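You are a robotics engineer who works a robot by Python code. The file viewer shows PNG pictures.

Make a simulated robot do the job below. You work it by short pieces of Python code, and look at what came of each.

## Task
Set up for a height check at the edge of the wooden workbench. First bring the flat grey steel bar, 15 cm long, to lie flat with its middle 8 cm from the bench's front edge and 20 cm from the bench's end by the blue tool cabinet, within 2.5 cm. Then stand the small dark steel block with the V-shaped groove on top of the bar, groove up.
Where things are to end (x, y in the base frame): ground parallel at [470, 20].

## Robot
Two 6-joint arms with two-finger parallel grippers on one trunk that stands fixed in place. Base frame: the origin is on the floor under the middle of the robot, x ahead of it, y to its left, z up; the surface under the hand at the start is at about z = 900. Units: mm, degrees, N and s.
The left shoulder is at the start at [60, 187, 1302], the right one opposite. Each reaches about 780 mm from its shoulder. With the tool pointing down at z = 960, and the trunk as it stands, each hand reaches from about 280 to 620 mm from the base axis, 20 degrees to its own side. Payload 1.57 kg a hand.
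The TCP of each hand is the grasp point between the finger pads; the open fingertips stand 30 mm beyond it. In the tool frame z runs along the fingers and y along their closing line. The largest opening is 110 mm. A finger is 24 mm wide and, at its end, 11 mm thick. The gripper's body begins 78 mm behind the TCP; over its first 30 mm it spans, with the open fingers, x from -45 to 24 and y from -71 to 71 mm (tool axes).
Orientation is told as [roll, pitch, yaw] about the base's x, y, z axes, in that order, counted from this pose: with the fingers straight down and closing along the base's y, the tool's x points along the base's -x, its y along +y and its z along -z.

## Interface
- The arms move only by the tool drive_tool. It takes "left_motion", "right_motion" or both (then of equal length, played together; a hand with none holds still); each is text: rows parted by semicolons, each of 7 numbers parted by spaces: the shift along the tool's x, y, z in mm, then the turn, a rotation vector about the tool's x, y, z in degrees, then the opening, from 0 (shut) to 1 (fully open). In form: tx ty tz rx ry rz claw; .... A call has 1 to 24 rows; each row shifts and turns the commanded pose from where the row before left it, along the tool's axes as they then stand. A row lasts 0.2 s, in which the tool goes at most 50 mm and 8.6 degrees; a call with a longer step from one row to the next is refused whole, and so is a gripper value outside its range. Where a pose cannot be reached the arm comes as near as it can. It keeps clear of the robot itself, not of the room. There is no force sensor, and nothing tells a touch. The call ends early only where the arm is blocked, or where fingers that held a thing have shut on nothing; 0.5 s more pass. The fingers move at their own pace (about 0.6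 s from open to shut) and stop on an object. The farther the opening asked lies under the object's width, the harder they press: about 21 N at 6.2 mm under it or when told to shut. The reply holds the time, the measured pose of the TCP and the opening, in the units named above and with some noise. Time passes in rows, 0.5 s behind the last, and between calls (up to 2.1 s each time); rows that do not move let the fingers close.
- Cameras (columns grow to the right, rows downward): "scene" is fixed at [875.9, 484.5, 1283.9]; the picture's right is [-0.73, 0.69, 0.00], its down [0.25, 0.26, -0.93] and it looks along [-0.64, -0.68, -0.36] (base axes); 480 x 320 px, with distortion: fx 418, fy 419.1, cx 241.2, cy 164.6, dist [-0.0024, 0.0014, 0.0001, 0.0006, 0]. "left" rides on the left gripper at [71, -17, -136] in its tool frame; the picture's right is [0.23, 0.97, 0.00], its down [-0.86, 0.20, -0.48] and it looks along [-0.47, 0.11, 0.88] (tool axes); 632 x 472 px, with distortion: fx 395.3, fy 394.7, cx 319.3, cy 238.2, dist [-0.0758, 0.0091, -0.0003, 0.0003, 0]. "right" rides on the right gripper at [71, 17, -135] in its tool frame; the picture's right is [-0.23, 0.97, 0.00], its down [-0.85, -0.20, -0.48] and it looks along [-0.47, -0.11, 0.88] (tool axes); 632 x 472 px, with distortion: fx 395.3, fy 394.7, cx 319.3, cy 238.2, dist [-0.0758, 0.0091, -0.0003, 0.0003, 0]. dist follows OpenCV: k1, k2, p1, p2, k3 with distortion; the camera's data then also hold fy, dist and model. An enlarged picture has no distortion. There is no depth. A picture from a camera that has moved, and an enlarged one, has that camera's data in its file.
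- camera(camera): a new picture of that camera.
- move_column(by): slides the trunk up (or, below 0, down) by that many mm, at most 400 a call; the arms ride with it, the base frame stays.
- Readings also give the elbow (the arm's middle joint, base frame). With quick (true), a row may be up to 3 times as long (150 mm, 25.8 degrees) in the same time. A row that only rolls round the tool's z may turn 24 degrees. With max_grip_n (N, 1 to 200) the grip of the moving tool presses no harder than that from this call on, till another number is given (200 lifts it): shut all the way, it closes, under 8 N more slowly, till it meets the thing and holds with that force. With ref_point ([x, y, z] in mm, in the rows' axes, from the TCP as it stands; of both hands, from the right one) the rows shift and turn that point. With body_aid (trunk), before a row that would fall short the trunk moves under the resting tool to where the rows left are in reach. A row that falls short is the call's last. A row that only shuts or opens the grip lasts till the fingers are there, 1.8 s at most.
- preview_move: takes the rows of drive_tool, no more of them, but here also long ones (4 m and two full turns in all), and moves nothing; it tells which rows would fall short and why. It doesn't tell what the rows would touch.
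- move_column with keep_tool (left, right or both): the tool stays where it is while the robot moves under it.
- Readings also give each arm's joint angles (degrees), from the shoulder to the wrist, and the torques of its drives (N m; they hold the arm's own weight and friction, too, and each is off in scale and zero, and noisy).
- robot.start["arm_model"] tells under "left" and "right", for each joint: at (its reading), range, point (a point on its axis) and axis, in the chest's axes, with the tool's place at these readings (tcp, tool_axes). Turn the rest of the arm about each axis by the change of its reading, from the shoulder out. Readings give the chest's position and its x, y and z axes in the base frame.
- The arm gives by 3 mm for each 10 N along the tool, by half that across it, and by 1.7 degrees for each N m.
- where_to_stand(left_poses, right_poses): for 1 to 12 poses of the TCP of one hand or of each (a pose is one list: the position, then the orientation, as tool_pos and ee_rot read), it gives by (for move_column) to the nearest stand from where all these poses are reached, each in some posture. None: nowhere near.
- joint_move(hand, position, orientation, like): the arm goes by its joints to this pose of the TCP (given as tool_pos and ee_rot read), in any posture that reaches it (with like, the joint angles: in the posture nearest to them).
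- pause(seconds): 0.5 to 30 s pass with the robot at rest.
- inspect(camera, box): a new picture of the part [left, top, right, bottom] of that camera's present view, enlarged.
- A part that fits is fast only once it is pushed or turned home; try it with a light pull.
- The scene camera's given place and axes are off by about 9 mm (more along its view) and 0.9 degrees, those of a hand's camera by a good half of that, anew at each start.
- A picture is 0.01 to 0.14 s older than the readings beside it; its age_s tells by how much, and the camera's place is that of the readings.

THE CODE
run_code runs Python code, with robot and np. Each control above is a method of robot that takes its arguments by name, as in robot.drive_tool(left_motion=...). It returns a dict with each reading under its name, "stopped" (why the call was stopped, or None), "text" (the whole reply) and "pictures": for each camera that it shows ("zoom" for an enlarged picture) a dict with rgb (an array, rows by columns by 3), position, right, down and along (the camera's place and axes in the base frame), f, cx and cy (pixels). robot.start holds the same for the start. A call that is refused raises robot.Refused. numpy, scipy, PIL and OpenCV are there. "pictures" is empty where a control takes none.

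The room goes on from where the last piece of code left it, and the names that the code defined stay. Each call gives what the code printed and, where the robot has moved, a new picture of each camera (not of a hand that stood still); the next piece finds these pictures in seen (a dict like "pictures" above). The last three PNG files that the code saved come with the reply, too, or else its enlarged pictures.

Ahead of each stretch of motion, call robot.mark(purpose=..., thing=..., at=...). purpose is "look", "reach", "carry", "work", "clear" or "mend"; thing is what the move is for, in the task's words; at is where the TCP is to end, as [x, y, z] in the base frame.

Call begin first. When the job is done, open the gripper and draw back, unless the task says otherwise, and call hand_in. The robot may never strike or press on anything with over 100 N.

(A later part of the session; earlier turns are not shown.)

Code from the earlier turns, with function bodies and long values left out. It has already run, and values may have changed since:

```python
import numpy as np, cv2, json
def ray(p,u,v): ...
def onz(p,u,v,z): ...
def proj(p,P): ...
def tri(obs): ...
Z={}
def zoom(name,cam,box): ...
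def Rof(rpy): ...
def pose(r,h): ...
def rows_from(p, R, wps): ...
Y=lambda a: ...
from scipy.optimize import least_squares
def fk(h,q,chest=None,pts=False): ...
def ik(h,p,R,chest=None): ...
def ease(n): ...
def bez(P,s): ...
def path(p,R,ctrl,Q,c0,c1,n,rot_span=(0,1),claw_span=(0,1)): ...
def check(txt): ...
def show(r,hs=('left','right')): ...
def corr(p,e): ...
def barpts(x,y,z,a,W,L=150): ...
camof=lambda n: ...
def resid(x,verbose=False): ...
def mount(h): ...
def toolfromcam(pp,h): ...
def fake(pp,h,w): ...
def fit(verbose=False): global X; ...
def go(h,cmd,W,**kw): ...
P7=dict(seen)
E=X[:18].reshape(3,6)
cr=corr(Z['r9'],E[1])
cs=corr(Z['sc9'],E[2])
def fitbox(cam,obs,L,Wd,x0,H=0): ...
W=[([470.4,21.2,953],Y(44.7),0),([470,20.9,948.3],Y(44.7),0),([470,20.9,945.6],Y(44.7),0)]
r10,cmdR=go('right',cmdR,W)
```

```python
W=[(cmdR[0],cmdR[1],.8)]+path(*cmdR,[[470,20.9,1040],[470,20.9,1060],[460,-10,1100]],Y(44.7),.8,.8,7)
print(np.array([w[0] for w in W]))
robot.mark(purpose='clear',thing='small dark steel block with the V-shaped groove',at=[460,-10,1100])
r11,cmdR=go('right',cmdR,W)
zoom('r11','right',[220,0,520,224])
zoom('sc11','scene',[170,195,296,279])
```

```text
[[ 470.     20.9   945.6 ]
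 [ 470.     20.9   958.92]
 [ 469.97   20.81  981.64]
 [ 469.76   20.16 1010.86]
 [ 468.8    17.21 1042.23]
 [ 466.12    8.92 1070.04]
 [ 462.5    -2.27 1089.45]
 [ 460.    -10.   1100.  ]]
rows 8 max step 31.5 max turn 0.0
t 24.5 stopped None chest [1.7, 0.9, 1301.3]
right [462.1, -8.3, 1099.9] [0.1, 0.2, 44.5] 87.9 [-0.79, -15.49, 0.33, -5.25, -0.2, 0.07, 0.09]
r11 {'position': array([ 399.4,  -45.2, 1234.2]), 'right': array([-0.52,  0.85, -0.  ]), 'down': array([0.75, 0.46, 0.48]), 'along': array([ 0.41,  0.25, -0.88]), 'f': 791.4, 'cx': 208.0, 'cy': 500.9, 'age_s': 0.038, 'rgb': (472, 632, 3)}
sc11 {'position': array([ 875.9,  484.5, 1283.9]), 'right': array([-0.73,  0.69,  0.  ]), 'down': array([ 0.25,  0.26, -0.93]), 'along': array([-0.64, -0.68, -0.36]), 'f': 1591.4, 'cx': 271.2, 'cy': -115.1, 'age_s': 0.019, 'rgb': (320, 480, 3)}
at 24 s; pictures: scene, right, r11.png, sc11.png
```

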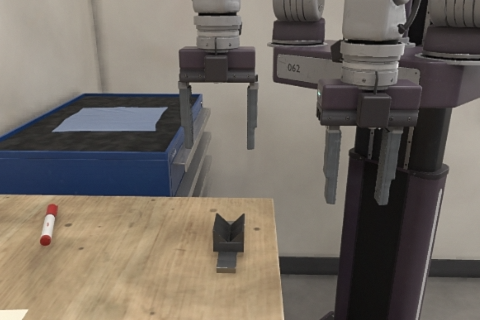

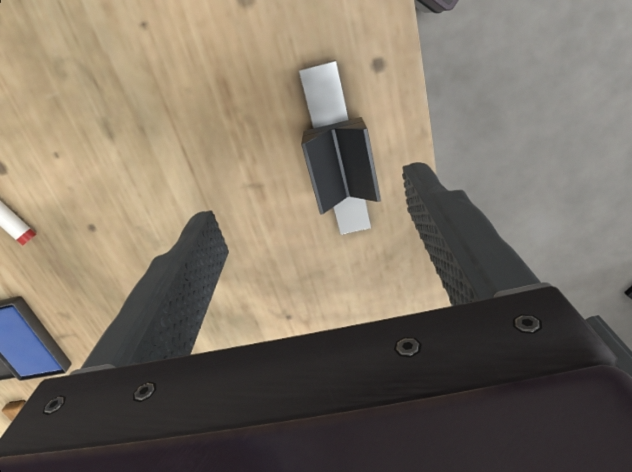

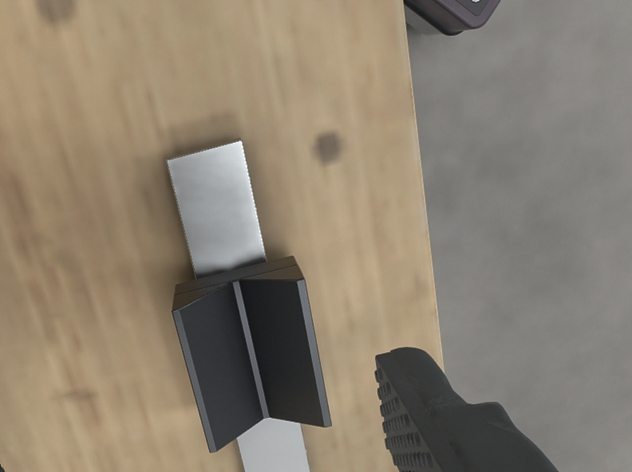

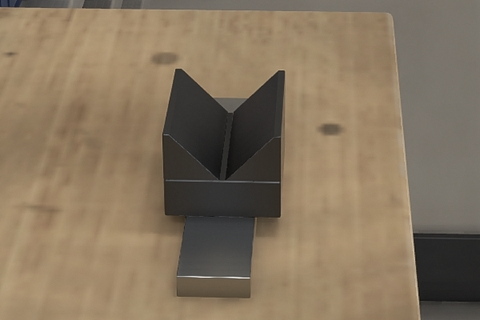

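```python
cr=corr(seen['right'],E[1]);cs=corr(Z['sc11'],E[2])
C=np.array([onz(cr,*uv,909) for uv in [(299,70),(335,61),(370.5,228),(340,234.5)]]);m=C.mean(0);print('bar middle',m)
K=np.array([onz(corr(Z['r11'],E[1]),*uv,949) for uv in [(172,311),(304,278),(332,426),(210,453)]]);print('block',K.mean(0))
def dl(m,a,b):
    u=(b-a)[:2]/np.linalg.norm((b-a)[:2]);d=(m-a)[:2];return abs(u[0]*d[1]-u[1]*d[0])
print('front',dl(m,onz(cr,414.5,2,899),onz(cr,432.5,160,899)))
c7=corr(P7['right'],E[1]);print('end',dl(m,onz(c7,118,2,899),onz(c7,22,300,899)),dl(m,onz(cs,5,8,899),onz(cs,388,12,899)))
print(onz(cs,176.5,276.5,909),onz(cs,250.5,278,909))
```

```text
bar middle [471.33  21.44 909.  ]
block [471.37  23.6  949.  ]
front 80.906397443158
end 196.85675239757137 192.47800948375254
[535.49  64.56 909.  ] [514.53  85.83 909.  ]
at 24 s; pictures: none, as the robot has not moved
```

Request:
hand_in()

```text
Handed in.
```

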